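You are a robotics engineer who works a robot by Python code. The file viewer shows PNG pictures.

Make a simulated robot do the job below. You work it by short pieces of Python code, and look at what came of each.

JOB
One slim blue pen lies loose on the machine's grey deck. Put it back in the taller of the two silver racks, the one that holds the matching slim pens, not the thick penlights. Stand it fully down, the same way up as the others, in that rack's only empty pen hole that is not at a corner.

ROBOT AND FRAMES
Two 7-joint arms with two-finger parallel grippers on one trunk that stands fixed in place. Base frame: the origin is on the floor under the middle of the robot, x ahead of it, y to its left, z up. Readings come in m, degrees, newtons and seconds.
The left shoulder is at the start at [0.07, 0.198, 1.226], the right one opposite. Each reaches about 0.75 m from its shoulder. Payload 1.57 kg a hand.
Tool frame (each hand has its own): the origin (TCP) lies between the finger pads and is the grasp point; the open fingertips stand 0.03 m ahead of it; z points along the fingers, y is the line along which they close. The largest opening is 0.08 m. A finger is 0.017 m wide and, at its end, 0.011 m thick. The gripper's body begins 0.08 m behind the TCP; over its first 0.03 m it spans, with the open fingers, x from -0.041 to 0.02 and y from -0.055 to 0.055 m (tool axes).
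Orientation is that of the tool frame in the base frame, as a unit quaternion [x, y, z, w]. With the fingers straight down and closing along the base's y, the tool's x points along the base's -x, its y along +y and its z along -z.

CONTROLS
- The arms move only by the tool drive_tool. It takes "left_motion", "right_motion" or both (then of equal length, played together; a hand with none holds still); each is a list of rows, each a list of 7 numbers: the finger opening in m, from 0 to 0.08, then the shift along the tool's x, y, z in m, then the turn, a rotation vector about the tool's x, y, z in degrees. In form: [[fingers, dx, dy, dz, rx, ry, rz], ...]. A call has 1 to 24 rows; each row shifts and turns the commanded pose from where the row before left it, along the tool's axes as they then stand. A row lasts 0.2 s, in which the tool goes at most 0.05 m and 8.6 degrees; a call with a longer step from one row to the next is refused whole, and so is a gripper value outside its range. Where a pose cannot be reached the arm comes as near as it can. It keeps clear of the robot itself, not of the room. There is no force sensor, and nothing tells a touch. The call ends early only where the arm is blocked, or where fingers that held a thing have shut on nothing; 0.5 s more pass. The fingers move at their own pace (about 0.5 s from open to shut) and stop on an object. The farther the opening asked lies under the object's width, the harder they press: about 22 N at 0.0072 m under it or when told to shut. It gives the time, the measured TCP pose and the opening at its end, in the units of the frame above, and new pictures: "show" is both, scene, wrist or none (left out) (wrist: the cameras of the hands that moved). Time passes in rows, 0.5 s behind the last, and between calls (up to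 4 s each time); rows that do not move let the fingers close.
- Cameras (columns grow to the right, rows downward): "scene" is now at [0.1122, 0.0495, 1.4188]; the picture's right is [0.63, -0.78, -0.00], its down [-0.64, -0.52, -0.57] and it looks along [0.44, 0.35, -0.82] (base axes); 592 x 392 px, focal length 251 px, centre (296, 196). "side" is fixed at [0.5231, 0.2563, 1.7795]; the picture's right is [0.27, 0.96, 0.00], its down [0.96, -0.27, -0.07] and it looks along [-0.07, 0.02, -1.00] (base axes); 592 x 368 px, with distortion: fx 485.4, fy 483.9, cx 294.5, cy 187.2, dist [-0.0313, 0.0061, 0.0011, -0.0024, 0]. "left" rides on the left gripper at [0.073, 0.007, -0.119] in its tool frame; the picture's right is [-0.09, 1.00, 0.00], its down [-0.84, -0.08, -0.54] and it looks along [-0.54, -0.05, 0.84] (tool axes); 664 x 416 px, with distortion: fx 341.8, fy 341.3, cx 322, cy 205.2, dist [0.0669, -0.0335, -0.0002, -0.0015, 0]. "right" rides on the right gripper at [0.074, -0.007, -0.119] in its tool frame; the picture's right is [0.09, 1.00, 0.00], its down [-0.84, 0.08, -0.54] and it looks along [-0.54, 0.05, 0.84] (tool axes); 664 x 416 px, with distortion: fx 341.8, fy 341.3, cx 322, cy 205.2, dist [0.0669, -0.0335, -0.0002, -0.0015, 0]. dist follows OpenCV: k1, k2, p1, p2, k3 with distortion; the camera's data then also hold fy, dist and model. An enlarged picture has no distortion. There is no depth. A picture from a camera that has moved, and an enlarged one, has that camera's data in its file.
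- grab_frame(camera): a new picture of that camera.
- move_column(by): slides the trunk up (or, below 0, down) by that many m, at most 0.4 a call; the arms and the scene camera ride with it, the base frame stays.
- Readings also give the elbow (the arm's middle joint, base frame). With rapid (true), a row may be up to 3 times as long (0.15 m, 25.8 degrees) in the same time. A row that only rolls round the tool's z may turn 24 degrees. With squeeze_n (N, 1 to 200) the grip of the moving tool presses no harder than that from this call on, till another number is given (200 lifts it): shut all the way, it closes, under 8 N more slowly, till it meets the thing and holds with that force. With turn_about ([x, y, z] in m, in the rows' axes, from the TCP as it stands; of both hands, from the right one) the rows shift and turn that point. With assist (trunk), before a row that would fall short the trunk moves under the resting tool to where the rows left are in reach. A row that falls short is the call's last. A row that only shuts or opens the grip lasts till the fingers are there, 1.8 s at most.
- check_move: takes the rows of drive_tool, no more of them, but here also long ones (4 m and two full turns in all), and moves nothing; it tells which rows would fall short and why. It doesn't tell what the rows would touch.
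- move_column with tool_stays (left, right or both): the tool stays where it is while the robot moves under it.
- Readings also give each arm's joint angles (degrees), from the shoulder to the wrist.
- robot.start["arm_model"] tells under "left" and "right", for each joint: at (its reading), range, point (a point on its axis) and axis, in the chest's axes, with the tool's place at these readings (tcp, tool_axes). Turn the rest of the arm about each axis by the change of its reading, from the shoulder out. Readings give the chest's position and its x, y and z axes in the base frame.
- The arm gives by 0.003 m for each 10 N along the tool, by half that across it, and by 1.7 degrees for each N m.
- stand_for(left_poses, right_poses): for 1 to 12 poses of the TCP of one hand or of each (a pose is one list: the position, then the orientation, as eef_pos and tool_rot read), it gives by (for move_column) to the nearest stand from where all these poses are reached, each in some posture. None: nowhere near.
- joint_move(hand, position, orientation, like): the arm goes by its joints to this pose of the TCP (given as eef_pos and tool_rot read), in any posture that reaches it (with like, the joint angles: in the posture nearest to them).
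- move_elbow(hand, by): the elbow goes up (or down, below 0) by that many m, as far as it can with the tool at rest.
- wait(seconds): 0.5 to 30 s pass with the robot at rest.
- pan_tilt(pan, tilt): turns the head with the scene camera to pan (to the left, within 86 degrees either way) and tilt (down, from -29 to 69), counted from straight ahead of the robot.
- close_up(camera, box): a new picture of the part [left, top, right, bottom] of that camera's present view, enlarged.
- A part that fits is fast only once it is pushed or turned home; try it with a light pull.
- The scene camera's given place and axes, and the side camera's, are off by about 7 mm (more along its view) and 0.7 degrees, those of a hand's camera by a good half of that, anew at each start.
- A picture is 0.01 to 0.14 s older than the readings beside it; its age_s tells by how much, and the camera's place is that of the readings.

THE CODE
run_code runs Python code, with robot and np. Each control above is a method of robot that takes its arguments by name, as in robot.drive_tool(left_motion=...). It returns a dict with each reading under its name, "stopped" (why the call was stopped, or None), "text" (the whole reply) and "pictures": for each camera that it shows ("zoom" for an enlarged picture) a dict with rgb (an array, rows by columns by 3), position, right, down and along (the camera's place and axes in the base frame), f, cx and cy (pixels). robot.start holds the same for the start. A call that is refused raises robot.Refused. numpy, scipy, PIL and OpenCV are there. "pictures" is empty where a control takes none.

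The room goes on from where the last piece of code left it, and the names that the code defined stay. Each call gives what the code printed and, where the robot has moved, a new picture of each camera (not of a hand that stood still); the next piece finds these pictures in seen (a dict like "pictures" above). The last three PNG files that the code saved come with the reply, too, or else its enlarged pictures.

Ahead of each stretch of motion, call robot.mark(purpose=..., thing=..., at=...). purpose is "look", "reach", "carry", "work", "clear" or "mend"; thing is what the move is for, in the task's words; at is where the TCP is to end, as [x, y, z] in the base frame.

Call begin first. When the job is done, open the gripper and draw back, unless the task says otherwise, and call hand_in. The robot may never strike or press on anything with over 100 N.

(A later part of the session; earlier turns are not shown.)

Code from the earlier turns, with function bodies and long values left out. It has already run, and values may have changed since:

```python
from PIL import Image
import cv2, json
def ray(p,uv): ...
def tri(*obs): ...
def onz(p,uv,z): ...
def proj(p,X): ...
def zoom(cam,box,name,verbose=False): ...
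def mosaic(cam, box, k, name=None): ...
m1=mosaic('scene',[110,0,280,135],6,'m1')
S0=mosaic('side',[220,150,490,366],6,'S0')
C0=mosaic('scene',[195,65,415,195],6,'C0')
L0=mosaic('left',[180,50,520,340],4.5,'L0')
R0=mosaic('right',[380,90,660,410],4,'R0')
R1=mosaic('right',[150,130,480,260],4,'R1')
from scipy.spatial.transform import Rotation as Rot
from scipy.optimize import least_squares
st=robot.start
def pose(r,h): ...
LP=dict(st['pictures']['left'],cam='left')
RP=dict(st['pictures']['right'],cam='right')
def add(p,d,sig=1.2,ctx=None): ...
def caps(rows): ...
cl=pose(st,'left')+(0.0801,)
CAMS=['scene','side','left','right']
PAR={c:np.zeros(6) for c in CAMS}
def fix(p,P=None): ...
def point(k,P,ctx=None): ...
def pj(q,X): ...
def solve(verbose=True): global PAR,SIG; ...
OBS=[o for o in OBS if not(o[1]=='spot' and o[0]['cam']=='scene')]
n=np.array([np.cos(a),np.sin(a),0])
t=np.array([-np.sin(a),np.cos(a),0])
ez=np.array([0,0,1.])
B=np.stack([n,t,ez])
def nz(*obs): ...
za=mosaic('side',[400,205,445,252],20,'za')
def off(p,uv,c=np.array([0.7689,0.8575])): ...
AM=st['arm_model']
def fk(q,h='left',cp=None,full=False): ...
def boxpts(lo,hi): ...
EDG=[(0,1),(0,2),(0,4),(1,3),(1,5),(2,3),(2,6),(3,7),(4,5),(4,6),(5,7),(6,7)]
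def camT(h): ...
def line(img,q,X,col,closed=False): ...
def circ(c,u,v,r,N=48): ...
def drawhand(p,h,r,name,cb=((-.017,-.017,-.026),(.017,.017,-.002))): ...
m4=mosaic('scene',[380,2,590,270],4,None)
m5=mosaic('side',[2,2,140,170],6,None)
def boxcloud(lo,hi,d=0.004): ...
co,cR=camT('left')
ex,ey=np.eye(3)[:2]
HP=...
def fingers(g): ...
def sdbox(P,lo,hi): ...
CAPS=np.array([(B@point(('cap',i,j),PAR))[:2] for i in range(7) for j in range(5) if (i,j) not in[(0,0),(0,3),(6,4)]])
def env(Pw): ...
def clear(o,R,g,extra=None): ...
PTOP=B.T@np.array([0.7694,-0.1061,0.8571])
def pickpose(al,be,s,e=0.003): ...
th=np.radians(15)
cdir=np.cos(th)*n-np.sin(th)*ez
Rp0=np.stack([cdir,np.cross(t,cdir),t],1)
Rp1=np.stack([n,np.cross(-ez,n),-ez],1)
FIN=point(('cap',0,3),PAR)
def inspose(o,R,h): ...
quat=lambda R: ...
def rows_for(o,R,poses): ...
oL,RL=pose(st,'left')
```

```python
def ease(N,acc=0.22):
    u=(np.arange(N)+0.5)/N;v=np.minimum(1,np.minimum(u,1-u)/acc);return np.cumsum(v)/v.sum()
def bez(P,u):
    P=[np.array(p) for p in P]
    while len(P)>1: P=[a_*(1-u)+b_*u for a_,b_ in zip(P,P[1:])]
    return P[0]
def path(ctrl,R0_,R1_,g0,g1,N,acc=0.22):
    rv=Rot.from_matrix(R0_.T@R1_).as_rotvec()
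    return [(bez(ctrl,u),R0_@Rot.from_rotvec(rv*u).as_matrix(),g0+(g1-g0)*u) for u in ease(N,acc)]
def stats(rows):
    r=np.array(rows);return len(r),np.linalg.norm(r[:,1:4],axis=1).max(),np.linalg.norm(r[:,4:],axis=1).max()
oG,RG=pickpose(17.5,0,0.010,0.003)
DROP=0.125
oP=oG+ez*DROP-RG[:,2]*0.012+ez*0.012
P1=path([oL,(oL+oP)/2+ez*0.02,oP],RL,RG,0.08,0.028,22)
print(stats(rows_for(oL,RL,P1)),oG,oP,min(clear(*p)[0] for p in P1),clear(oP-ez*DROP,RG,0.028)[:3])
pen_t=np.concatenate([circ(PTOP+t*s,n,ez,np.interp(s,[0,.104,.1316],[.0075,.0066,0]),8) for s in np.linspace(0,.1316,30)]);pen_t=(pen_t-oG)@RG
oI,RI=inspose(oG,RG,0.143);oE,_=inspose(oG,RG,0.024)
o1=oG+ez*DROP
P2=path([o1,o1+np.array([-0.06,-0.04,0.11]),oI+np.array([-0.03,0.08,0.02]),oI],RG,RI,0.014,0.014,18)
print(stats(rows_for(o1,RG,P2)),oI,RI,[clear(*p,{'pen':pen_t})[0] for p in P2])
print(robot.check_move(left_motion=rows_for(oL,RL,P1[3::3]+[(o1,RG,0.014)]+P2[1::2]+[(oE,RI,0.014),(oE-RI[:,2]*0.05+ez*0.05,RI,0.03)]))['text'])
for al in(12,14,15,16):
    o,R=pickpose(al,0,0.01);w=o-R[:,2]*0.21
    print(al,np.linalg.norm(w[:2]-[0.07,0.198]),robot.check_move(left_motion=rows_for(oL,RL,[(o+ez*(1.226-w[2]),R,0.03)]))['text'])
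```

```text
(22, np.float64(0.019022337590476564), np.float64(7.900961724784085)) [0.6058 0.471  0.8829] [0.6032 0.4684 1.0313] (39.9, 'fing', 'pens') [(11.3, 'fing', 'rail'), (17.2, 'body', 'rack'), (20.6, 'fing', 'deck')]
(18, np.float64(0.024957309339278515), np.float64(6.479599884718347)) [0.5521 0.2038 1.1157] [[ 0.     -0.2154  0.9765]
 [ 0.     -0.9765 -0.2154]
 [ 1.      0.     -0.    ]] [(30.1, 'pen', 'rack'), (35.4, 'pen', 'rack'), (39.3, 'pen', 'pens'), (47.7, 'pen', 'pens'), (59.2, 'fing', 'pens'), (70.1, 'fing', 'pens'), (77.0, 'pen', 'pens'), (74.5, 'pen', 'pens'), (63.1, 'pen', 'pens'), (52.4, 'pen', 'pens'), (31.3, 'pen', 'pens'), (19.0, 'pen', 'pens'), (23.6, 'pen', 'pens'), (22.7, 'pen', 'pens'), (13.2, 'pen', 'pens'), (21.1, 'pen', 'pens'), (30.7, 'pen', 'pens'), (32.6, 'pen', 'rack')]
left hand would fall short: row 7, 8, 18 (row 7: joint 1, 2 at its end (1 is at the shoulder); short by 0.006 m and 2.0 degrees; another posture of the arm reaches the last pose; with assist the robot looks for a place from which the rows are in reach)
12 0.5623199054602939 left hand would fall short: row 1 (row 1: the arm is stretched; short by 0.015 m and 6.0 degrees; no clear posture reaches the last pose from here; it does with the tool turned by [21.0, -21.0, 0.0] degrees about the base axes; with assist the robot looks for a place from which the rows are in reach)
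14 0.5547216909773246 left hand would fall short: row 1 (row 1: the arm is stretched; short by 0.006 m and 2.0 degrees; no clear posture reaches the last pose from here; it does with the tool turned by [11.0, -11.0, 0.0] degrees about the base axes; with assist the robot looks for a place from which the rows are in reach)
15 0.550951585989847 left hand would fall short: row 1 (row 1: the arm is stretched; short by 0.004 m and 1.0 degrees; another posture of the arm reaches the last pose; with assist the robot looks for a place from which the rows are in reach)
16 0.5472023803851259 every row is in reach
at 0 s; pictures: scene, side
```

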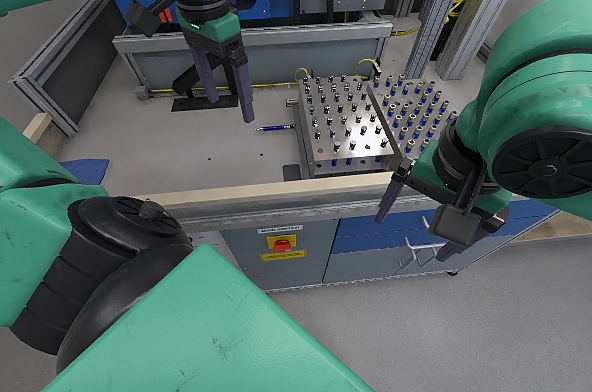

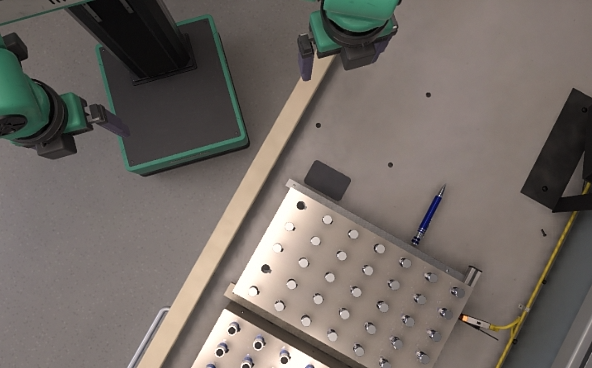

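```python
RNG=np.array(AM['left']['range'])
def ik(q,o,R,cp=None,it=60,h='left'):
    q=np.array(q,float)
    for _ in range(it):
        P,T,pts,ax=fk(q,h,cp,True)
        U,_,Vt=np.linalg.svd(T);T=U@Vt
        e=np.r_[o-P,0.3*Rot.from_matrix(R@T.T).as_rotvec()]
        if np.linalg.norm(e)<2e-5: break
        J=np.vstack([np.cross(ax,P-pts).T,0.3*ax.T])
        d=np.degrees(J.T@np.linalg.solve(J@J.T+1e-5*np.eye(6),e));d*=min(1,8/np.abs(d).max())
        q=np.clip(q+d,RNG[:,0],RNG[:,1])
    return q,np.linalg.norm(e),pts[3]
q=st['left_joint angles']
for p in P1[1::2]:
    q,e,el=ik(q,*p[:2]);print(q.round(),round(e,4),el)
qA=q
for seed in([90,50,-90,45,180,-75,120],[105,45,-130,45,-140,-75,120],[75,45,-55,45,145,-75,120],[70,35,-20,45,120,-75,120],[90,50,90,45,0,-75,120],[75,45,55,45,40,-75,120],[105,45,130,45,-40,-75,120],[90,50,90,45,100,-75,120]):
    q,e,el=ik(seed,oP,RG,it=200);print(seed,'->',q.round(),round(e,4),el)
```

```text
[ 26. 117.  -8. 121. 122. -93.  27.] 0.0 [0.0457 0.4218 1.3379]
[ 20. 116.  -5. 118. 120. -90.  36.] 0.0 [0.0577 0.4227 1.338 ]
[ 11. 116.  -0. 113. 117. -85.  49.] 0.0 [0.0768 0.4222 1.3395]
[ -0. 118.   5. 108. 116. -79.  62.] 0.0 [0.0981 0.4182 1.3439]
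[-11. 121.  10. 102. 115. -72.  76.] 0.0 [0.1223 0.4104 1.3499]
[-22. 125.  13.  95. 116. -66.  89.] 0.0 [0.1504 0.399  1.3537]
[-33. 130.  17.  87. 118. -61. 103.] 0.0 [0.1823 0.3841 1.3522]
[-44. 136.  20.  77. 121. -57. 116.] 0.0 [0.2171 0.3657 1.3417]
[-56. 142.  23.  62. 124. -57. 127.] 0.0 [0.2527 0.3438 1.3182]
[-66. 147.  27.  48. 128. -59. 132.] 0.0015 [0.277  0.3246 1.2912]
[-66. 147.  30.  43. 127. -61. 134.] 0.0428 [0.2779 0.3226 1.2923]
[90, 50, -90, 45, 180, -75, 120] -> [ 106.   38. -132.   44.  109.  -65.  137.] 0.0 [0.2767 0.3353 1.2652]
[105, 45, -130, 45, -140, -75, 120] -> [  68.   98. -134.  144.  -43.  -77.  172.] 0.5291 [0.0498 0.4483 1.2131]
[75, 45, -55, 45, 145, -75, 120] -> [ 91.  43. -95.  45.  81. -76. 139.] 0.0 [0.2705 0.3494 1.2282]
[70, 35, -20, 45, 120, -75, 120] -> [ 80.  40. -67.  43.  60. -83. 135.] 0.0 [0.2751 0.3408 1.2008]
[90, 50, 90, 45, 0, -75, 120] -> [ 86.  17.  32.   7. -38. -77. 115.] 0.0 [0.306  0.2836 1.2341]
[75, 45, 55, 45, 40, -75, 120] -> [ 75.  22. -10.  26.   6. -86. 119.] 0.0 [0.3031 0.2857 1.1936]
[105, 45, 130, 45, -40, -75, 120] -> [ 90.  19.  76.   2. -83. -74. 117.] 0.0157 [0.2978 0.3036 1.2318]
[90, 50, 90, 45, 100, -75, 120] -> [ 92.  16. 147.   2. 164. -80. 120.] 0.2522 [0.3068 0.2804 1.2115]
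at 0 s; pictures: none, as the robot has not moved
```

```python
q0=np.array(st['left_joint angles'])
qP,e,el=ik([100,41,-116,45,97,-70,138],oP,RG,it=200);print(qP,el)
for u in np.linspace(0,1,11):
    q=q0+(qP-q0)*u;P,T,pts,_=fk(q,full=True);print(round(u,1),P,B@P,T[:,2],pts[3],clear(P,T,0.08)[0])
q=qP
for p in [(o1,RG)]+P2[1::2]+[(oI-ez*0.06,RI),(oE,RI),(oE-RI[:,2]*0.03+ez*0.08,RI)]:
    q,e,el=ik(q,*p[:2]);print(q.round(),round(e,4),el)
import inspect
print([m for m in dir(robot) if not m.startswith('_')])
```

```text
[ 100.3698   41.5582 -116.6013   45.5195   96.2023  -69.8282  139.062 ] [0.2722 0.3451 1.2504]
0.0 [0.3313 0.3761 1.1654] [0.5002 0.0311 1.1654] [ 0.0008 -0.002  -1.    ] [0.0401 0.421  1.3383] (186.5, 'fing', 'bar')
0.1 [0.3544 0.3993 1.1435] [0.533  0.0311 1.1435] [ 0.0728 -0.1581 -0.9847] [0.0459 0.4357 1.3043] (171.6, 'fing', 'bar')
0.2 [0.3786 0.4157 1.1125] [0.5617 0.0256 1.1125] [ 0.1242 -0.2779 -0.9526] [0.0597 0.4449 1.2722] (146.3, 'fing', 'bar')
0.3 [0.4042 0.4232 1.0755] [0.5851 0.0128 1.0755] [ 0.1508 -0.3605 -0.9205] [0.0807 0.4485 1.2442] (123.2, 'fing', 'bar')
0.4 [0.4306 0.4226 1.0369] [ 0.6033 -0.0063  1.0369] [ 0.1543 -0.4057 -0.9009] [0.1073 0.4466 1.2223] (90.6, 'fing', 'pens')
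0.5 [0.457  0.4171 1.0013] [ 0.618  -0.0288  1.0013] [ 0.1408 -0.4119 -0.9003] [0.1376 0.4394 1.2078] (54.2, 'fing', 'rack')
0.6 [0.4831 0.4119 0.973 ] [ 0.6328 -0.051   0.973 ] [ 0.1203 -0.3759 -0.9188] [0.1694 0.4275 1.2013] (30.6, 'fing', 'rack')
0.7 [0.5098 0.4122 0.9565] [ 0.6519 -0.0697  0.9565] [ 0.1056 -0.2938 -0.95  ] [0.2006 0.4115 1.203 ] (20.0, 'fing', 'rack')
0.8 [0.5385 0.4219 0.9568] [ 0.679  -0.0832  0.9568] [ 0.1102 -0.1644 -0.9802] [0.2292 0.3919 1.2125] (16.7, 'fing', 'rack')
0.9 [0.5701 0.4417 0.9797] [ 0.7154 -0.0915  0.9797] [ 0.1446  0.0084 -0.9895] [0.2535 0.3696 1.2287] (19.7, 'fing', 'rack')
1.0 [0.6032 0.4684 1.0313] [ 0.7577 -0.0961  1.0313] [ 0.2124  0.2129 -0.9537] [0.2722 0.3451 1.2504] (37.3, 'fing', 'rack')
[  96.   39. -116.   41.   97.  -67.  137.] 0.0 [0.2786 0.3375 1.2374]
[ 101.   47. -117.   54.   95.  -66.  143.] 0.0 [0.2573 0.3636 1.2506]
[ 110.   61. -118.   76.   91.  -62.  154.] 0.0 [0.2068 0.4056 1.2625]
[ 116.   75. -116.   96.   85.  -58.  165.] 0.0 [0.1542 0.4332 1.2533]
[ 114.   86. -112.  112.   77.  -50.  172.] 0.0296 [0.1152 0.4451 1.2349]
[ 117.   92. -119.  123.   62.  -38.  172.] 0.1223 [0.0893 0.4486 1.2208]
[ 144.   95. -147.  131.   27.  -33.  172.] 0.3148 [0.0836 0.4482 1.2054]
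[ 120.   88. -141.  124.  -18.  -23.  172.] 0.5498 [0.1018 0.4473 1.2197]
[  79.   79. -109.  117.  -49.  -40.  172.] 0.7186 [0.1417 0.4378 1.2033]
[ 25.  73. -50. 115. -53. -30. 172.] 0.6813 [0.1261 0.431  1.1502]
[ -8.   8.  -5. 122.  17. -23. 172.] 0.0 [0.0645 0.2322 0.9771]
[-10.  10.  -6. 113.  21. -12. 168.] 0.0 [0.0536 0.2395 0.9787]
[-13.   9.  -2. 131.  18. -27. 172.] 0.0 [0.0414 0.2342 0.9789]
['Refused', 'start']
at 0 s; pictures: none, as the robot has not moved
```

```python
rng=np.random.default_rng(0)
def fam(o,R,N=60,cp=None):
    out=[]
    for _ in range(N):
        s=np.array([rng.uniform(-20,120),rng.uniform(10,85),rng.uniform(-130,0),115,rng.uniform(-160,160),rng.uniform(-60,60),rng.uniform(-170,170)])
        q,e,el=ik(s,o,R,cp,it=60)
        if e<1e-4: out.append(np.r_[q,el])
    out=np.array(out);return out[np.lexsort((out[:,9],out[:,5]>0))]
for nm,o in(('I',oI),('E',oE)):
    print(nm)
    for r in fam(o,RI,70): print(r[:7].round(),r[7:].round(3))
```

```text
I
[ -2.   5.  -3. 129.  16. -37. 172.] [0.09  0.218 0.976]
[ -2.   5.  -3. 129.  16. -37. 172.] [0.09  0.218 0.976]
[ -2.   5.  -3. 129.  16. -37. 172.] [0.09  0.218 0.976]
[  2. -12.   5. 130.  23. -47. 151.] [0.105 0.147 0.982]
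[  3. -17.   7. 130.  24. -50. 145.] [0.111 0.126 0.989]
[  5. -23.  10. 130.  24. -53. 140.] [0.119 0.105 0.998]
[  -3.   28.  -12.  124.   -4.  -26. -150.] [0.085 0.309 1.001]
[  -2.   40.  -16.  121.  -20.  -23. -123.] [0.09  0.352 1.029]
[  -2.   41.  -17.  121.  -22.  -23. -121.] [0.091 0.356 1.032]
[  -1.   43.  -18.  120.  -25.  -22. -116.] [0.092 0.363 1.037]
[  -1.   46.  -19.  119.  -28.  -22. -110.] [0.094 0.371 1.045]
[  -1.   46.  -19.  119.  -28.  -22. -110.] [0.094 0.371 1.045]
[  7.  62. -30. 116. -45. -25. -78.] [0.11  0.412 1.1  ]
[ 23.  72. -48. 115. -51. -30. -62.] [0.124 0.429 1.144]
[ 25.  73. -51. 115. -51. -30. -60.] [0.126 0.43  1.148]
[ 34.  75. -61. 115. -52. -32. -57.] [0.13  0.433 1.161]
[ 34.  75. -61. 115. -52. -32. -57.] [0.13  0.433 1.161]
[ 41.  76. -68. 115. -53. -33. -54.] [0.134 0.434 1.169]
[ 43.  76. -71. 115. -53. -33. -54.] [0.134 0.435 1.171]
[ 50.  77. -78. 115. -53. -34. -52.] [0.137 0.435 1.178]
[  72.   78. -101.  115.  -53.  -37.  -47.] [0.144 0.436 1.196]
[  84.   77. -113.  115.  -53.  -38.  -45.] [0.148 0.436 1.206]
[ 102.   75. -133.  115.  -53.  -41.  -40.] [0.156 0.434 1.225]
[ 114.   72. -147.  115.  -53.  -44.  -36.] [0.164 0.431 1.243]
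[ 114.   72. -147.  115.  -53.  -44.  -36.] [0.164 0.431 1.243]
[-52. 117.  16. 115. -51. -49. -28.] [0.18  0.418 1.278]
[  -1.   12.   13.  115. -128.   32.  -34.] [0.092 0.257 0.983]
[  -2.   16.   12.  115. -129.   30.  -30.] [0.091 0.271 0.987]
[  -2.   18.   11.  115. -129.   29.  -27.] [0.09  0.281 0.989]
[  -2.   31.    7.  116. -136.   24.   -9.] [0.09  0.328 1.012]
[  -2.   34.    6.  117. -139.   23.   -4.] [0.091 0.34  1.019]
[  -2.   35.    6.  117. -140.   23.   -2.] [0.091 0.343 1.022]
[   1.   51.   -1.  121. -160.   23.   33.] [0.099 0.393 1.07 ]
[   1.   53.   -2.  121. -163.   23.   38.] [0.101 0.398 1.077]
[   2.   54.   -2.  122. -164.   23.   40.] [0.101 0.4   1.08 ]
[   2.   54.   -2.  122. -164.   23.   40.] [0.101 0.4   1.08 ]
[ 66.  79. -76. 129. 164.  37.  98.] [0.14  0.438 1.202]
[ 73.  79. -84. 129. 163.  38. 100.] [0.142 0.438 1.207]
[ 76.  79. -87. 129. 163.  38. 101.] [0.143 0.438 1.21 ]
[ 85.  79. -96. 129. 162.  39. 103.] [0.145 0.438 1.216]
[  92.   78. -104.  129.  161.   40.  105.] [0.148 0.437 1.222]
[  93.   78. -105.  129.  161.   40.  105.] [0.148 0.437 1.223]
[  98.   78. -110.  129.  161.   41.  107.] [0.15  0.436 1.227]
[ 101.   77. -113.  129.  160.   41.  108.] [0.151 0.436 1.23 ]
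[ 115.   74. -129.  130.  159.   44.  113.] [0.159 0.432 1.248]
E
[ -9.   0.   1. 116.  39. -21. 143.] [0.056 0.2   0.975]
[ -9.  -4.   4. 117.  44. -26. 135.] [0.06  0.181 0.975]
[-10.   9.  -6. 114.  24. -13. 164.] [0.054 0.235 0.978]
[-10.  10.  -7. 113.  20. -11. 169.] [0.054 0.24  0.979]
[-10.  11.  -7. 112.  18. -11. 172.] [0.054 0.243 0.979]
[-10.  11.  -7. 112.  18. -11. 172.] [0.054 0.243 0.979]
[ -10.   14.   -9.  109.    4.   -7. -172.] [0.055 0.254 0.981]
[ -10.   14.  -10.  109.    1.   -6. -169.] [0.055 0.256 0.982]
[ -10.   16.  -10.  106.  -11.   -4. -155.] [0.056 0.261 0.983]
[ -10.   16.  -10.  106.  -14.   -3. -153.] [0.057 0.262 0.983]
[  -9.   16.  -10.  104.  -22.   -2. -144.] [0.057 0.263 0.984]
[  -9.   16.  -10.  103.  -24.   -1. -142.] [0.058 0.263 0.984]
[  -9.   16.  -10.  103.  -24.   -1. -141.] [0.058 0.263 0.984]
[  -9.   16.  -10.  103.  -26.   -1. -140.] [0.058 0.263 0.984]
[  -5.   40.  -11.   98. -127.   -5.  -15.] [0.081 0.354 1.029]
[  -4.   41.  -13.   98. -122.   -7.  -19.] [0.082 0.356 1.031]
[  -4.   42.  -15.   97. -117.   -9.  -24.] [0.085 0.36  1.035]
[  -1.   46.  -21.   96. -106.  -13.  -30.] [0.092 0.371 1.045]
[ 10.  57. -41.  96. -90. -26. -35.] [0.117 0.398 1.081]
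[ 15.  60. -48.  96. -87. -29. -35.] [0.124 0.403 1.091]
[ 16.  60. -49.  96. -86. -29. -35.] [0.126 0.404 1.093]
[ 18.  61. -52.  96. -85. -31. -35.] [0.129 0.406 1.097]
[ 29.  64. -66.  96. -81. -36. -34.] [0.143 0.412 1.115]
[ 32.  65. -70.  96. -80. -37. -33.] [0.147 0.413 1.121]
[ 38.  66. -78.  96. -78. -39. -32.] [0.153 0.414 1.129]
[ 48.  66. -90.  96. -75. -43. -31.] [0.164 0.415 1.141]
[ 52.  66. -95.  96. -74. -44. -31.] [0.168 0.415 1.146]
[ 52.  66. -95.  96. -74. -44. -30.] [0.168 0.415 1.147]
[  61.   66. -106.   96.  -71.  -47.  -29.] [0.178 0.415 1.158]
[  71.   64. -118.   97.  -69.  -50.  -27.] [0.188 0.413 1.171]
[  90.   58. -143.   97.  -61.  -59.  -22.] [0.218 0.4   1.204]
[  93.   56. -147.   97.  -60.  -60.  -21.] [0.223 0.396 1.21 ]
[ -8.   6.   3.  96. -77.  15. -97.] [0.062 0.226 0.976]
[ -8.   6.   3.  96. -76.  15. -97.] [0.062 0.227 0.976]
[  -8.    9.    0.   96.  -71.   12. -100.] [0.061 0.237 0.978]
[  -9.    9.    0.   96.  -70.   12. -101.] [0.061 0.239 0.978]
[  -9.   13.   -4.   97.  -60.    7. -108.] [0.06  0.252 0.981]
[  -9.   13.   -4.   98.  -59.    7. -109.] [0.06  0.253 0.981]
[  -9.   14.   -5.   98.  -55.    6. -112.] [0.06  0.256 0.982]
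[  -9.   14.   -5.   98.  -54.    6. -113.] [0.06  0.256 0.982]
[  -9.   15.   -7.   99.  -49.    4. -117.] [0.06  0.259 0.982]
[  -9.   15.   -7.   99.  -48.    4. -118.] [0.059 0.26  0.983]
[  -9.   15.   -7.   99.  -45.    3. -121.] [0.059 0.261 0.983]
[  -9.   16.   -9.  101.  -37.    2. -128.] [0.059 0.263 0.983]
[  -9.   16.   -9.  101.  -37.    2. -128.] [0.059 0.263 0.983]
[  -9.   16.   -9.  101.  -34.    1. -132.] [0.059 0.263 0.984]
[  -1.  -20.   26.   96. -102.   39.  -97.] [0.089 0.124 0.986]
[  -6.   38.   -6.  104. -158.    2.   15.] [0.077 0.35  1.026]
[  -6.   38.   -5.  105. -164.    3.   21.] [0.077 0.351 1.027]
[  -6.   38.   -5.  105. -164.    3.   21.] [0.077 0.351 1.027]
[ -5.  43.  -9. 112. 164.  10.  57.] [0.08  0.365 1.038]
[ -5.  43.  -9. 112. 164.  10.  57.] [0.08  0.365 1.038]
[  0.  52. -20. 116. 142.  20.  86.] [0.096 0.389 1.065]
[  9.  60. -34. 117. 135.  28. 100.] [0.115 0.406 1.092]
[ 25.  66. -53. 118. 132.  36. 109.] [0.136 0.416 1.121]
[ 26.  66. -55. 118. 132.  37. 110.] [0.138 0.417 1.123]
[ 28.  66. -57. 118. 132.  37. 111.] [0.14  0.417 1.125]
[ 38.  68. -69. 118. 131.  41. 114.] [0.15  0.419 1.138]
at 0 s; pictures: none, as the robot has not moved
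```

```python
def jpath(qa,qb,cp=None,g=0.08,extra=None,show=False):
    L=[];c=[]
    for u in np.linspace(0,1,13):
        P,T,pts,_=fk(qa+(qb-qa)*u,cp=cp,full=True);L.append(P);c.append(clear(P,T,g,extra)[0])
        if show: print('   ',round(u,2),P,T[:,2],T[:,0],c[-1])
    L=np.array(L);return dict(len=round(np.linalg.norm(np.diff(L,axis=0),axis=1).sum(),3),straight=round(np.linalg.norm(L[-1]-L[0]),3),sink=round(min(L[0,2],L[-1,2])-L[:,2].min(),3),clear=min(c))
for dz,back in((0.012,0.012),(0.03,0.02),(0.05,0.02)):
    oP=oG+ez*(DROP+dz)-RG[:,2]*back
    for seed in([80,40,-67,43,60,-83,135],[91,43,-95,45,81,-76,139],[106,38,-132,44,109,-65,137],[70,30,-30,43,30,-85,125]):
        q,e,el=ik(seed,oP,RG,it=200);print(dz,oP,q.round(),round(e,4),jpath(q0,q))
cp2=np.array(st['chest position'])+ez*0.12
for seed in([80,40,-67,43,60,-83,135],[91,43,-95,45,81,-76,139],[106,38,-132,44,109,-65,137]):
    qa,_,_=ik(seed,o1,RG,it=200)
    for s2 in([25,66,-53,118,132,36,109],[50,69,-82,118,131,45,118],[75,66,-112,118,133,54,124]):
        qb,e,el=ik(s2,oI,RI,cp2,it=200);print(qa.round(),qb.round(),round(e,4),jpath(qa,qb,cp2,0.014,{'pen':pen_t}))
```

```text
0.012 [0.6032 0.4684 1.0313] [ 80.  40. -67.  43.  60. -83. 135.] 0.0 {'len': np.float64(0.372), 'straight': np.float64(0.317), 'sink': np.float64(0.018), 'clear': (37.3, 'fing', 'rack')}
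0.012 [0.6032 0.4684 1.0313] [ 91.  43. -95.  45.  81. -76. 139.] 0.0 {'len': np.float64(0.389), 'straight': np.float64(0.317), 'sink': np.float64(0.047), 'clear': (31.2, 'fing', 'rack')}
0.012 [0.6032 0.4684 1.0313] [ 106.   38. -132.   44.  109.  -65.  137.] 0.0 {'len': np.float64(0.48), 'straight': np.float64(0.317), 'sink': np.float64(0.103), 'clear': (3.0, 'fing', 'rack')}
0.012 [0.6032 0.4684 1.0313] [ 73.  30. -32.  35.  30. -88. 126.] 0.0 {'len': np.float64(0.43), 'straight': np.float64(0.317), 'sink': np.float64(0.0), 'clear': (37.3, 'fing', 'rack')}
0.03 [0.6015 0.4667 1.0569] [ 82.  41. -66.  44.  60. -86. 135.] 0.0 {'len': np.float64(0.363), 'straight': np.float64(0.305), 'sink': np.float64(0.022), 'clear': (51.9, 'fing', 'pens')}
0.03 [0.6015 0.4667 1.0569] [ 94.  44. -95.  47.  80. -79. 139.] 0.0 {'len': np.float64(0.38), 'straight': np.float64(0.305), 'sink': np.float64(0.054), 'clear': (37.9, 'fing', 'rack')}
0.03 [0.6015 0.4667 1.0569] [ 109.   38. -132.   46.  109.  -68.  138.] 0.0 {'len': np.float64(0.47), 'straight': np.float64(0.305), 'sink': np.float64(0.109), 'clear': (-2.1, 'fing', 'rack')}
0.03 [0.6015 0.4667 1.0569] [ 75.  30. -32.  36.  30. -91. 126.] 0.0 {'len': np.float64(0.416), 'straight': np.float64(0.305), 'sink': np.float64(0.001), 'clear': (51.9, 'fing', 'pens')}
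0.05 [0.6015 0.4667 1.0769] [ 85.  40. -67.  43.  60. -88. 134.] 0.0 {'len': np.float64(0.361), 'straight': np.float64(0.298), 'sink': np.float64(0.029), 'clear': (65.5, 'fing', 'pens')}
0.05 [0.6015 0.4667 1.0769] [ 96.  43. -95.  45.  81. -81. 138.] 0.0 {'len': np.float64(0.38), 'straight': np.float64(0.298), 'sink': np.float64(0.062), 'clear': (44.2, 'fing', 'pens')}
0.05 [0.6015 0.4667 1.0769] [ 111.   38. -132.   44.  109.  -71.  136.] 0.0 {'len': np.float64(0.469), 'straight': np.float64(0.298), 'sink': np.float64(0.117), 'clear': (-3.7, 'fing', 'rack')}
0.05 [0.6015 0.4667 1.0769] [ 79.  30. -33.  34.  30. -93. 125.] 0.0 {'len': np.float64(0.412), 'straight': np.float64(0.298), 'sink': np.float64(0.004), 'clear': (65.5, 'fing', 'pens')}
[ 78.  38. -68.  38.  61. -79. 134.] [ 25.  65. -53. 117. 132.  36. 109.] 0.0 {'len': np.float64(0.389), 'straight': np.float64(0.273), 'sink': np.float64(0.041), 'clear': (0.7, 'pen', 'pens')}
[ 78.  38. -68.  38.  61. -79. 134.] [ 50.  68. -82. 118. 131.  44. 118.] 0.0 {'len': np.float64(0.406), 'straight': np.float64(0.273), 'sink': np.float64(0.008), 'clear': (26.9, 'pen', 'pens')}
[ 78.  38. -68.  38.  61. -79. 134.] [  75.   66. -112.  117.  133.   52.  126.] 0.0 {'len': np.float64(0.447), 'straight': np.float64(0.273), 'sink': np.float64(0.0), 'clear': (30.4, 'pen', 'pens')}
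[ 89.  41. -95.  41.  81. -73. 137.] [ 25.  65. -53. 117. 132.  36. 109.] 0.0 {'len': np.float64(0.408), 'straight': np.float64(0.273), 'sink': np.float64(0.083), 'clear': (-34.1, 'pen', 'rack')}
[ 89.  41. -95.  41.  81. -73. 137.] [ 50.  68. -82. 118. 131.  44. 118.] 0.0 {'len': np.float64(0.389), 'straight': np.float64(0.273), 'sink': np.float64(0.056), 'clear': (-6.4, 'pen', 'pens')}
[ 89.  41. -95.  41.  81. -73. 137.] [  75.   66. -112.  117.  133.   52.  126.] 0.0 {'len': np.float64(0.391), 'straight': np.float64(0.273), 'sink': np.float64(0.027), 'clear': (9.7, 'pen', 'pens')}
[ 101.   36. -131.   40.  110.  -63.  136.] [ 25.  65. -53. 117. 132.  36. 109.] 0.0 {'len': np.float64(0.501), 'straight': np.float64(0.273), 'sink': np.float64(0.148), 'clear': (-55.7, 'pen', 'rack')}
[ 101.   36. -131.   40.  110.  -63.  136.] [ 50.  68. -82. 118. 131.  44. 118.] 0.0 {'len': np.float64(0.44), 'straight': np.float64(0.273), 'sink': np.float64(0.122), 'clear': (-55.7, 'pen', 'rack')}
[ 101.   36. -131.   40.  110.  -63.  136.] [  75.   66. -112.  117.  133.   52.  126.] 0.0 {'len': np.float64(0.394), 'straight': np.float64(0.273), 'sink': np.float64(0.09), 'clear': (-39.7, 'pen', 'rack')}
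at 0 s; pictures: none, as the robot has not moved
```

```python
oP=oG+ez*(DROP+0.02)-RG[:,2]*0.015
qP,e,el=ik([83,41,-72,44,64,-82,136],oP,RG,it=200);print(qP,jpath(q0,qP))
robot.mark(purpose='reach',thing='slim blue pen',at=oG.tolist())
r1=robot.joint_move(hand='left',position=oP.tolist(),orientation=quat(RG),like=qP.tolist())
print(r1['text'])
def perr(r,o,R):
    a_,b_=pose(r,'left');print('err ntz mm',B@(a_-o)*1000,'rot(tool)',np.degrees(Rot.from_matrix(R.T@b_).as_rotvec()))
perr(r1,oP,RG)
```

```text
[ 82.9507  41.7612 -71.9941  44.1905  64.1729 -83.1986 136.1751] {'len': np.float64(0.368), 'straight': np.float64(0.312), 'sink': np.float64(0.025), 'clear': (44.8, 'fing', 'pens')}
t: 3.4
left_eef_pos: [0.6037, 0.4675, 1.0432]
left_tool_rot: [0.913, -0.378, 0.058, -0.141]
left_opening: 0.0801
left_joint angles: [79.5, 42.6, -65.3, 47.4, 59.5, -85.4, 136.7]
left_elbow: [0.2722, 0.3488, 1.2045]
right_eef_pos: [0.3295, 0.0222, 1.1189]
right_tool_rot: [0.0, 1.0, -0.001, -0.001]
right_opening: 0.08
right_joint angles: [111.2, 23.7, -85.4, 122.5, 113.4, -90.5, 99.6]
right_elbow: [0.2917, -0.2733, 1.319]
trunk travel left (down, up): [-0.8, 0.14]
chest position: [0.0044, 0.0011, 1.2289]
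chest axes: [[1.0, 0.0, -0.0027], [0.0, 1.0, -0.0013], [0.0027, 0.0013, 1.0]]
head pan, tilt: [38.7, 55.3]
err ntz mm [ 0.5795 -1.0143  1.0439] rot(tool) [ 0.042  -0.0268  0.0462]
at 3 s; pictures: scene, left, side
```

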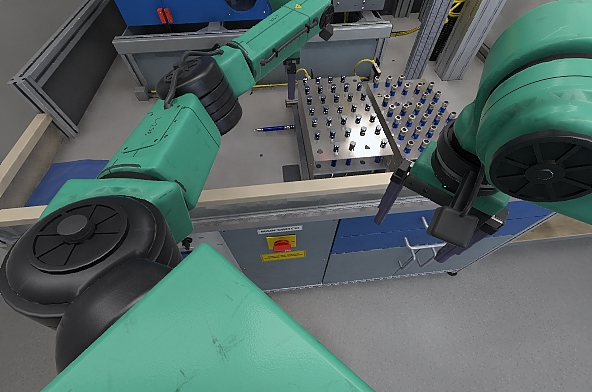

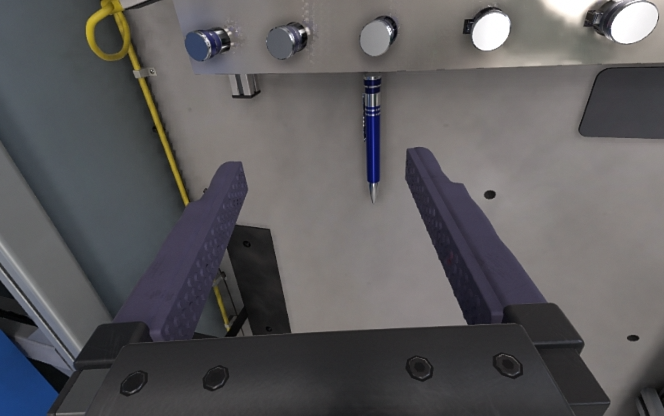

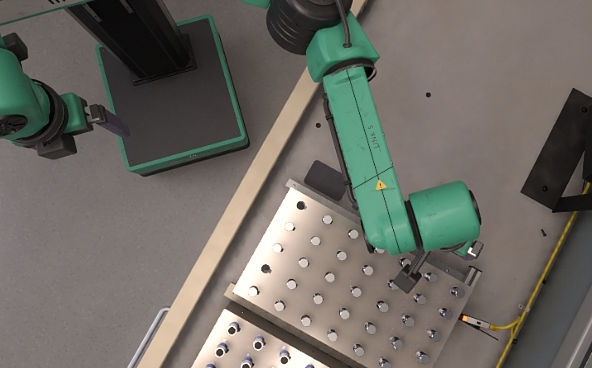

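```python
L1=mosaic('left',[170,2,660,215],3.3,'L1')
S2=mosaic('side',[380,215,500,305],8,'S2')
q_=fix(L1)
for k in [('cap',6,0),('cap',5,0),('cap',4,0),('cap',3,0),('cap',2,0),'FL','d1','tip','spot']: print(k,pj(q_,point(k,PAR)))
print(proj(fix(dict(seen['left'],cam='left')),PAR['d2']))
print(fk(r1['left_joint angles'],cp=np.array(r1['chest position']))[0])
C1=mosaic('scene',[250,30,340,140],8,'C1')
```

```text
('cap', 6, 0) [118.3877 185.7088]
('cap', 5, 0) [379.6645 175.1577]
('cap', 4, 0) [687.8576 162.712 ]
('cap', 3, 0) [1056.8503  147.8109]
('cap', 2, 0) [1506.603   129.6486]
FL [100.1138 267.4644]
d1 [1052.444   648.4405]
tip [677.6891 677.7391]
spot [911.9807 424.0019]
[[467.8933 310.4651]]
[0.6012 0.4664 1.0449]
at 3 s; pictures: L1.png, S2.png, C1.png
```

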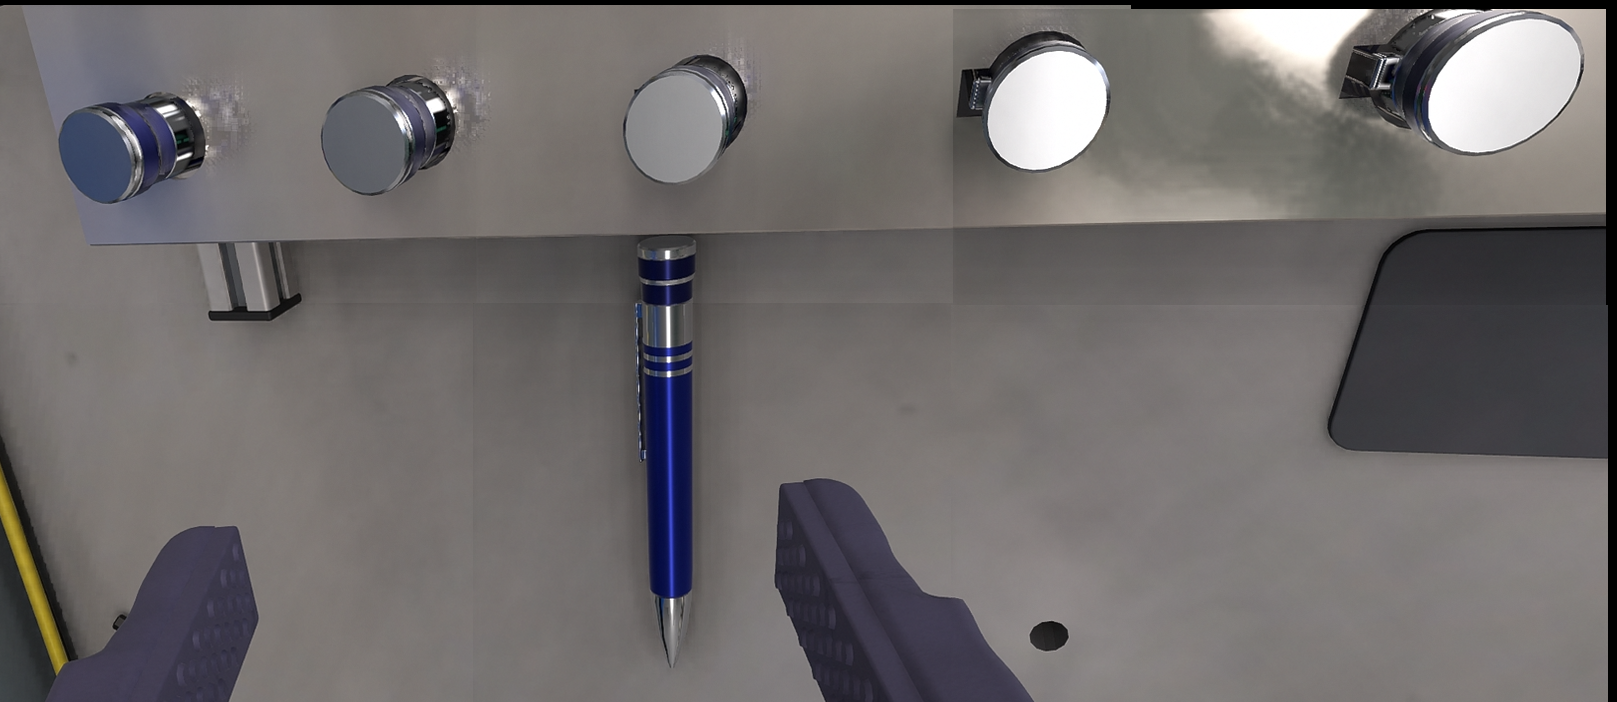

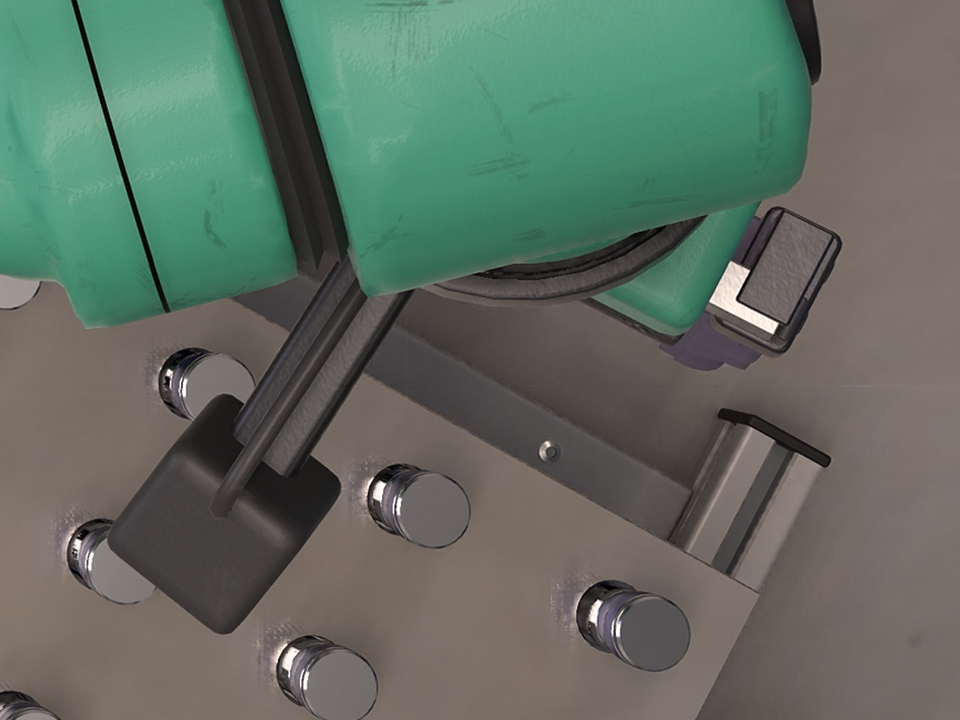

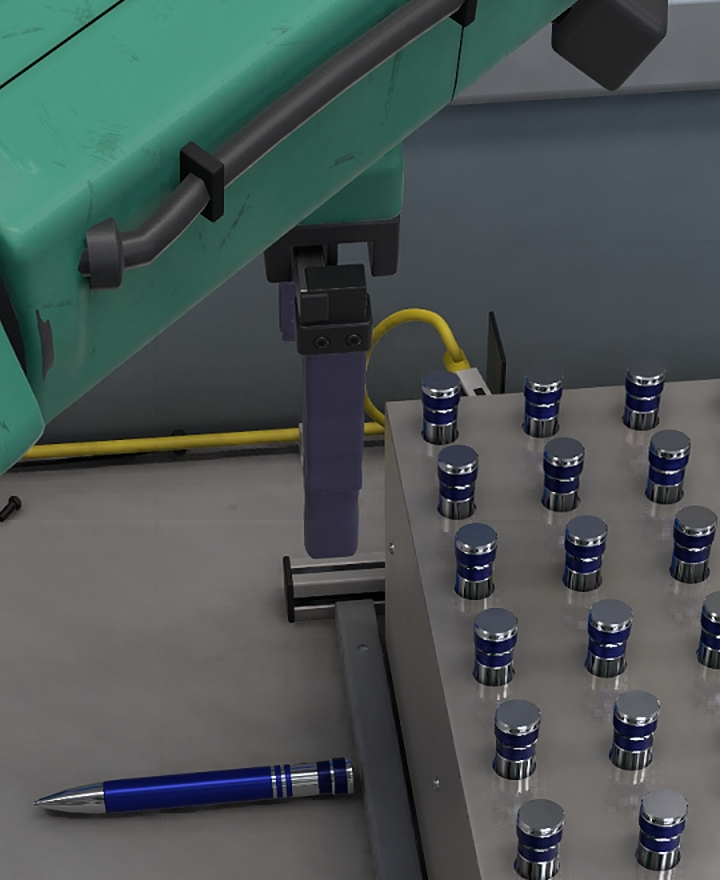

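```python
# per-pose error: true tool = reading * exp(err) (tool axes); the head gets one too
POSES={'l0':pose(st,'left'),'r0':pose(st,'right')}
for k in POSES: PAR['P'+k]=np.zeros(6)
for p in(L0,LP): p['pose']='l0'
for p in(R0,R1,RP): p['pose']='r0'
OBS=[(p,k,uv,s,None if c is None else (('l0' if c is cl else 'r0'),c[2])) for p,k,uv,s,c in OBS]
def tpose(k,P=None):
    o,R=POSES[k];e=(P or PAR)['P'+k];return o+R@e[:3],R@Rot.from_rotvec(e[3:]).as_matrix()
def fix(p,P=None):
    P=P or PAR;e=P[p['cam']]
    R=np.stack([p['right'],p['down'],p['along']],1);U,_,Vt=np.linalg.svd(R);R=U@Vt
    q=dict(p);R2=R@Rot.from_rotvec(e[3:]).as_matrix();c=np.array(p['position'])+R@e[:3]
    if 'pose' in p:
        o,T=POSES[p['pose']];o2,T2=tpose(p['pose'],P)
        if p['cam']=='left': c=o2+T2@(co+cR0@e[:3]);R2=T2@cR0@Rot.from_rotvec(e[3:]).as_matrix()
        else: D=T2@T.T;c=o2+D@(c-o);R2=D@R2
    q['position']=c;q['right'],q['down'],q['along']=R2.T
    return q
U,_,Vt=np.linalg.svd(cR);cR0=U@Vt
_point=point
def point(k,P,ctx=None):
    return _point(k,P,None if ctx is None else tpose(ctx[0],P)+(ctx[1],))
def newpose(k,r,*pics):
    POSES[k]=pose(r,'left');PAR['P'+k]=np.zeros(6)
    for p in pics: p['pose']=k
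def newhead(k,*pics):
    p=pics[0];U,_,Vt=np.linalg.svd(np.stack([p['right'],p['down'],p['along']],1))
    POSES[k]=(np.array(p['position']),U@Vt);PAR['P'+k]=np.zeros(6)
    for p in pics: p['pose']=k
def solve(show=()):
    global PAR,SIG
    keys=list(PAR);sz=[len(PAR[k]) for k in keys];ix=np.cumsum([0]+sz)
    un=lambda x:{k:x[ix[i]:ix[i+1]] for i,k in enumerate(keys)}
    def res(x):
        P=un(x);cache={};r=[]
        for p,k,uv,s,ctx in OBS:
            if id(p) not in cache: cache[id(p)]=fix(p,P)
            r.append((pj(cache[id(p)],point(k,P,ctx))-uv)/s)
        for c in CAMS:
            s=1 if c in('scene','side') else 0.55
            r.append(P[c]/(s*np.array([.004,.004,.007,.008,.008,.008])))
        for k in POSES: r.append(P['P'+k]/np.array([.0012]*3+[.003]*3))
        r.append([(P['ft'][2]-0.03)/0.0004,(P['ft'][1]-0.0003)/0.0005])
        r.append([(P[k][2]-P['d1'][2])/0.0003 for k in('d2','d3','spot')])
        r.append([(P[k][2]-P['rack'][2])/0.0003 for k in('NL','NR','FL')])
        return np.concatenate(r)
    s=least_squares(res,np.concatenate([PAR[k] for k in keys]),x_scale=0.001,max_nfev=6,method='trf')
    PAR=un(s.x);SIG=un(np.sqrt(np.diag(np.linalg.inv(s.jac.T@s.jac))))
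    r=s.fun[:2*len(OBS)].reshape(-1,2)
    print('rms',np.sqrt((r**2).mean()))
    for o,e in zip(OBS,r):
        if np.linalg.norm(e)>2.5: print('  out',o[0]['cam'],o[1],e*o[3])
    for k in CAMS+['rack','ft','sc','d1','tip']+['P'+k for k in POSES]+list(show): print(k,PAR[k],'+-',SIG[k])
newpose('l1',r1,L1)
PAR['top']=PTOP.copy()
add(S0,{'top':(1166,568)},2);add(C0,{'top':(594,368)},2);add(za,{'top':(290,793)},4)
add(L1,{('cap',6,0):(98,155),('cap',5,0):(364,141),('cap',4,0):(674,127),('cap',3,0):(1046,111),('cap',2,0):(1503,87),'FL':(91,244),'d1':(1049,636),'tip':(672,668),'spot':(908,409),'top':(667,243)},1.5)
add(L1,{('ft',1,1):(780,484),('ft',-1,1):(775,584),('ft',1,-1):(237,527),('ft',-1,-1):(258,620)},2.2,('l1',0.0801))
print(camT('left')[0],POSES['l1'][1].T@(L1['position']-POSES['l1'][0]))
solve(['top'])
print(B@PAR['top'],B@PAR['tip'],B@tpose('l1')[0],B@POSES['l1'][0],B@oP)
```

```text
[ 0.0715  0.0069 -0.1198] [ 0.0748  0.0074 -0.1182]
rms 0.44141203182909244
scene [-0.0003  0.0006  0.0012 -0.0073 -0.0054  0.0042] +- [0.0011 0.001  0.0016 0.0012 0.0015 0.0017]
side [ 0.0015 -0.0002  0.0082  0.0059  0.0068  0.004 ] +- [0.0013 0.0014 0.002  0.0017 0.0016 0.0019]
left [-0.001  -0.003  -0.0088  0.0005 -0.0011 -0.0065] +- [0.0002 0.0004 0.0007 0.0018 0.0015 0.0017]
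right [ 0.0014 -0.001   0.0031  0.0093  0.0042 -0.0033] +- [0.0003 0.0004 0.0008 0.0022 0.0021 0.0021]
rack [0.495  0.2824 0.9616 0.7838 0.049  0.04   0.0212 0.0552] +- [0.0008 0.0007 0.001  0.0019 0.0001 0.0001 0.0003 0.0004]
ft [0.0083 0.0008 0.0299] +- [0.0001 0.0002 0.0004]
sc [ 0.0194  0.0185  0.0338 -0.0889] +- [0.0004 0.0002 0.0002 0.0006]
d1 [0.4635 0.4727 0.8493] +- [0.0009 0.001  0.0013]
tip [0.5269 0.5628 0.8558] +- [0.001  0.0012 0.0015]
Pl0 [-0.001   0.0007 -0.0008  0.0013 -0.0007  0.0002] +- [0.0008 0.0008 0.0007 0.0017 0.0019 0.0019]
Pr0 [ 0.     -0.0004 -0.0008 -0.0007  0.0003 -0.0013] +- [0.0009 0.001  0.0008 0.0018 0.0021 0.0023]
Pl1 [-0.0003  0.0013  0.001   0.0011  0.0023 -0.0006] +- [0.0009 0.0009 0.0008 0.0021 0.0022 0.0019]
top [0.6206 0.47   0.857 ] +- [0.0011 0.0011 0.002 ]
[ 0.7711 -0.1073  0.857 ] [0.7706 0.0246 0.8558] [ 0.7564 -0.0968  1.0419] [ 0.7573 -0.0971  1.0432] [ 0.7568 -0.0961  1.0422]
at 3 s; pictures: none, as the robot has not moved
```

```python
r2=robot.move_column(by=-DROP)
print(r2['text'])
oC,RC=oP-ez*DROP,RG
perr(r2,oC,RC)
L2=mosaic('left',[170,8,660,345],3.3,'L2')
newpose('l2',r2,L2)
q_=fix(L2)
for k in ['top','d1','tip','spot','rs2']: print(k,pj(q_,point(k,PAR)))
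```

```text
t: 5.5
left_eef_pos: [0.6021, 0.4666, 0.9179]
left_tool_rot: [0.913, -0.378, 0.057, -0.14]
left_opening: 0.0801
left_joint angles: [80.3, 42.7, -66.7, 47.3, 60.5, -85.1, 136.8]
left_elbow: [0.2703, 0.3486, 1.0782]
right_eef_pos: [0.3295, 0.0218, 0.9971]
right_tool_rot: [0.0, 1.0, -0.001, -0.001]
right_opening: 0.08
right_joint angles: [111.1, 23.7, -85.1, 122.4, 113.5, -90.8, 99.7]
right_elbow: [0.2947, -0.2752, 1.1881]
trunk travel left (down, up): [-0.675, 0.265]
chest position: [0.0029, 0.0003, 1.1029]
chest axes: [[1.0, 0.0, -0.0027], [0.0, 1.0, -0.001], [0.0027, 0.001, 1.0]]
head pan, tilt: [38.7, 55.3]
err ntz mm [-1.1878 -0.5174  0.7439] rot(tool) [-0.106  -0.0882  0.0556]
top [523.3939 391.8127]
d1 [1089.4648  925.2659]
tip [570.3924 924.4826]
spot [886.4876 625.8765]
rs2 [109.8266 319.6321]
at 5 s; pictures: scene, right, left, side, L2.png
```

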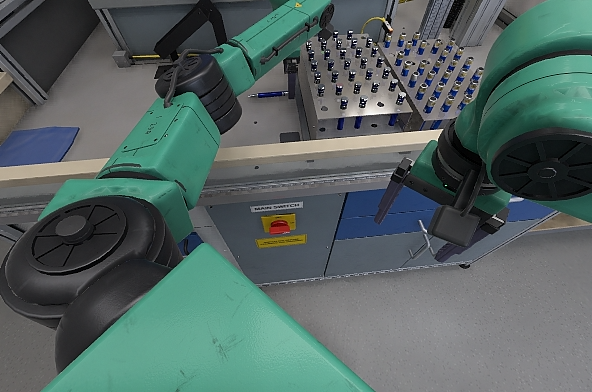

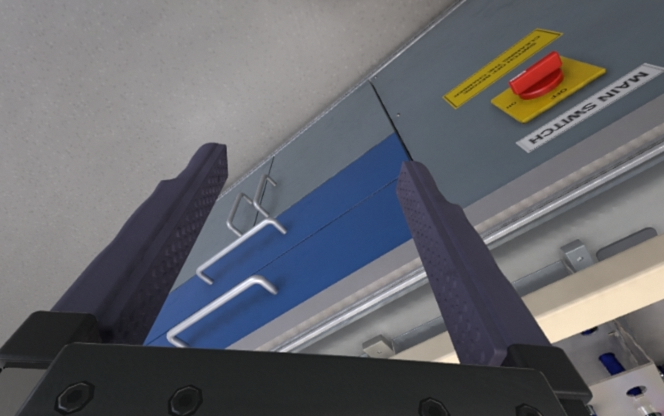

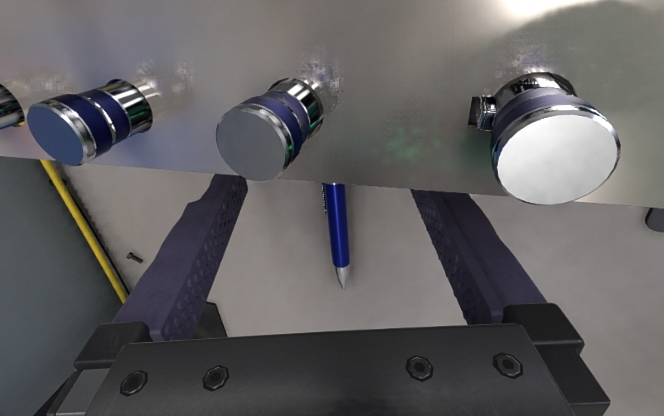

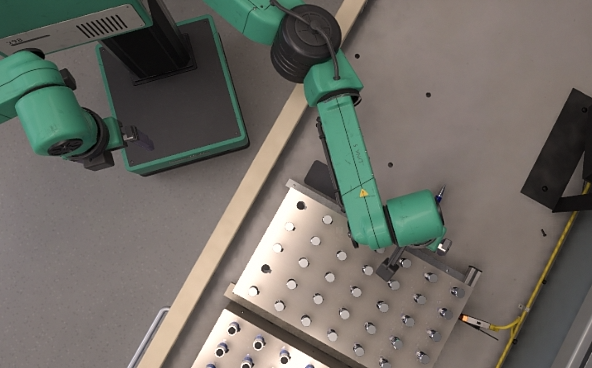

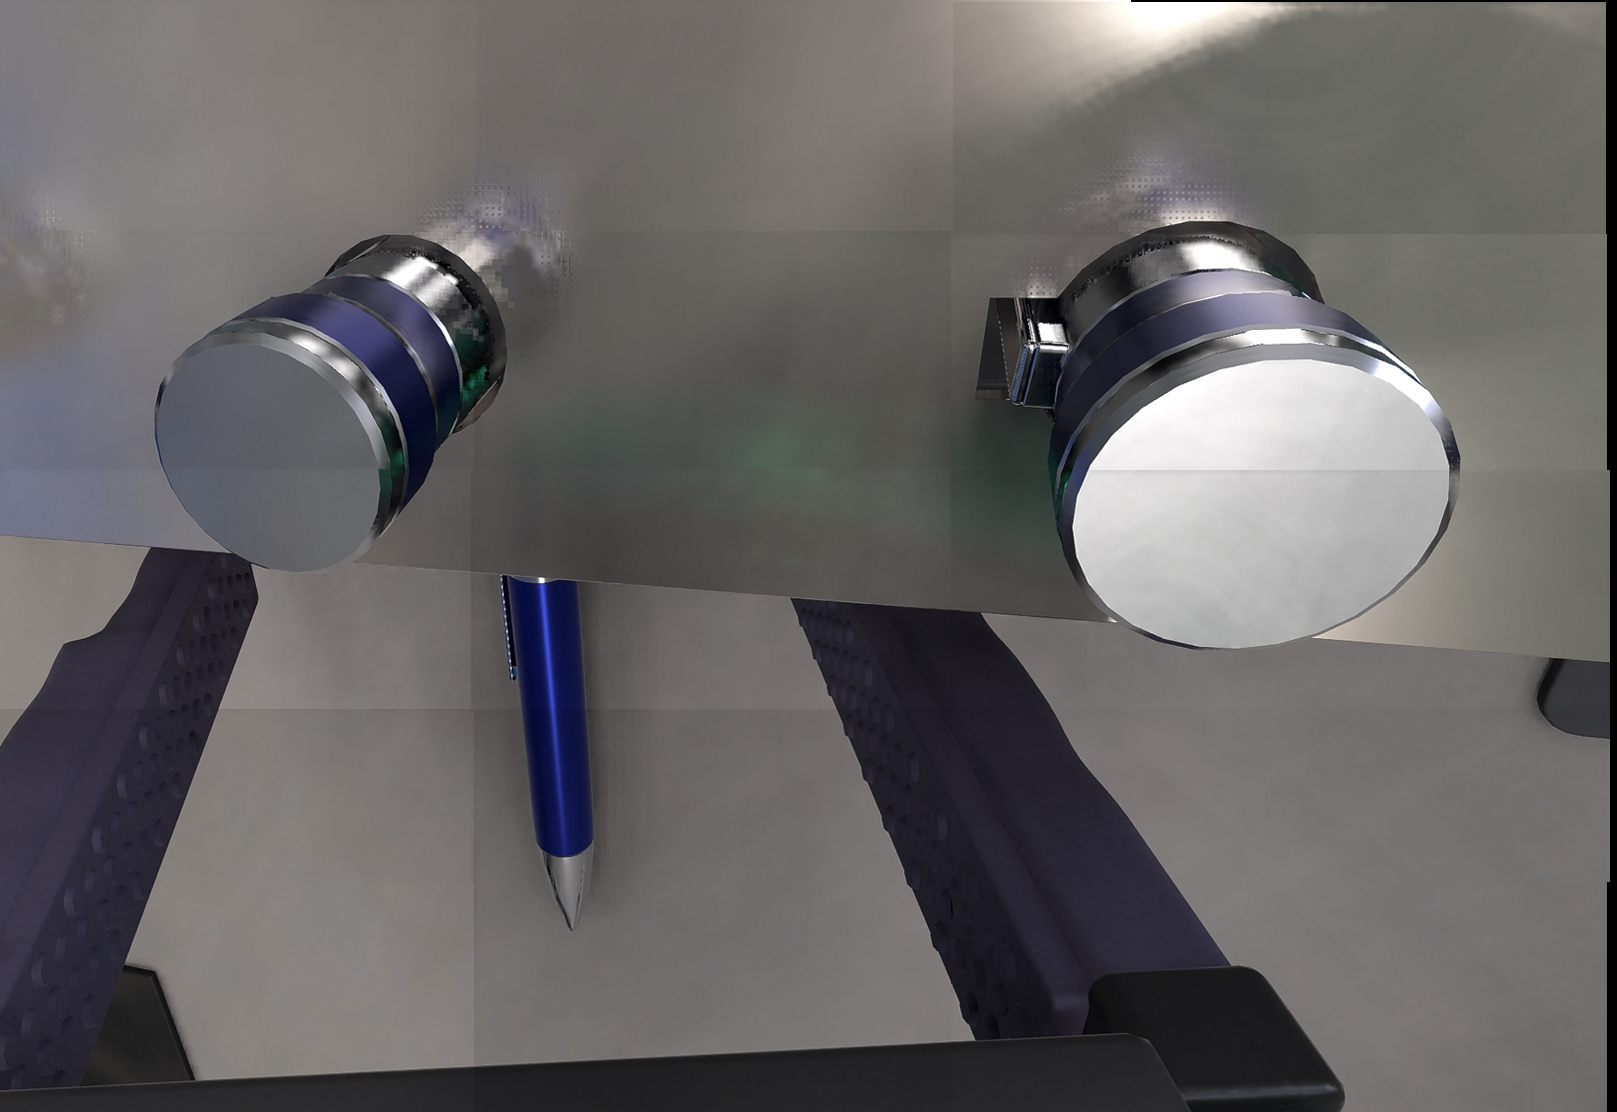

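```python
L2s=dict(seen['left'],cam='left',pose='l2')
add(L2,{('cap',4,0):(272,453),('cap',3,0):(1256,497)},5)
add(L2,{'tip':(573,932)},1.5)
add(L2s,{('cap',5,0):(55,133)},1.5)
C2=mosaic('scene',[235,12,365,128],10,'C2');newhead('h2',C2)
q_=fix(C2)
for k in ['top','d1','tip','rs2','NL','FL','w1','w2','w3',('hole',0,0),('cap',1,0),('cap',2,0),('cap',3,0)]: print(k,pj(q_,point(k,PAR)))
for k in [('ft',1,1),('ft',-1,1)]: print(k,pj(q_,point(k,PAR,('l2',0.0801))))
```

```text
top [582.7519 807.1468]
d1 [ 205.5029 1106.2517]
tip [129.0229 845.6544]
rs2 [597.9527 644.2867]
NL [ 827.6571 1068.2557]
FL [631.2429 257.9107]
w1 [ 789.1263 1147.4735]
w2 [706.2772 771.5129]
w3 [641.8926 477.3254]
('hole', 0, 0) [894.1741 970.0437]
('cap', 1, 0) [863.1517 740.4646]
('cap', 2, 0) [826.9847 613.6755]
('cap', 3, 0) [794.1773 498.6641]
('ft', 1, 1) [590.1603 840.1956]
('ft', -1, 1) [529.8713 844.5862]
at 5 s; pictures: C2.png
```

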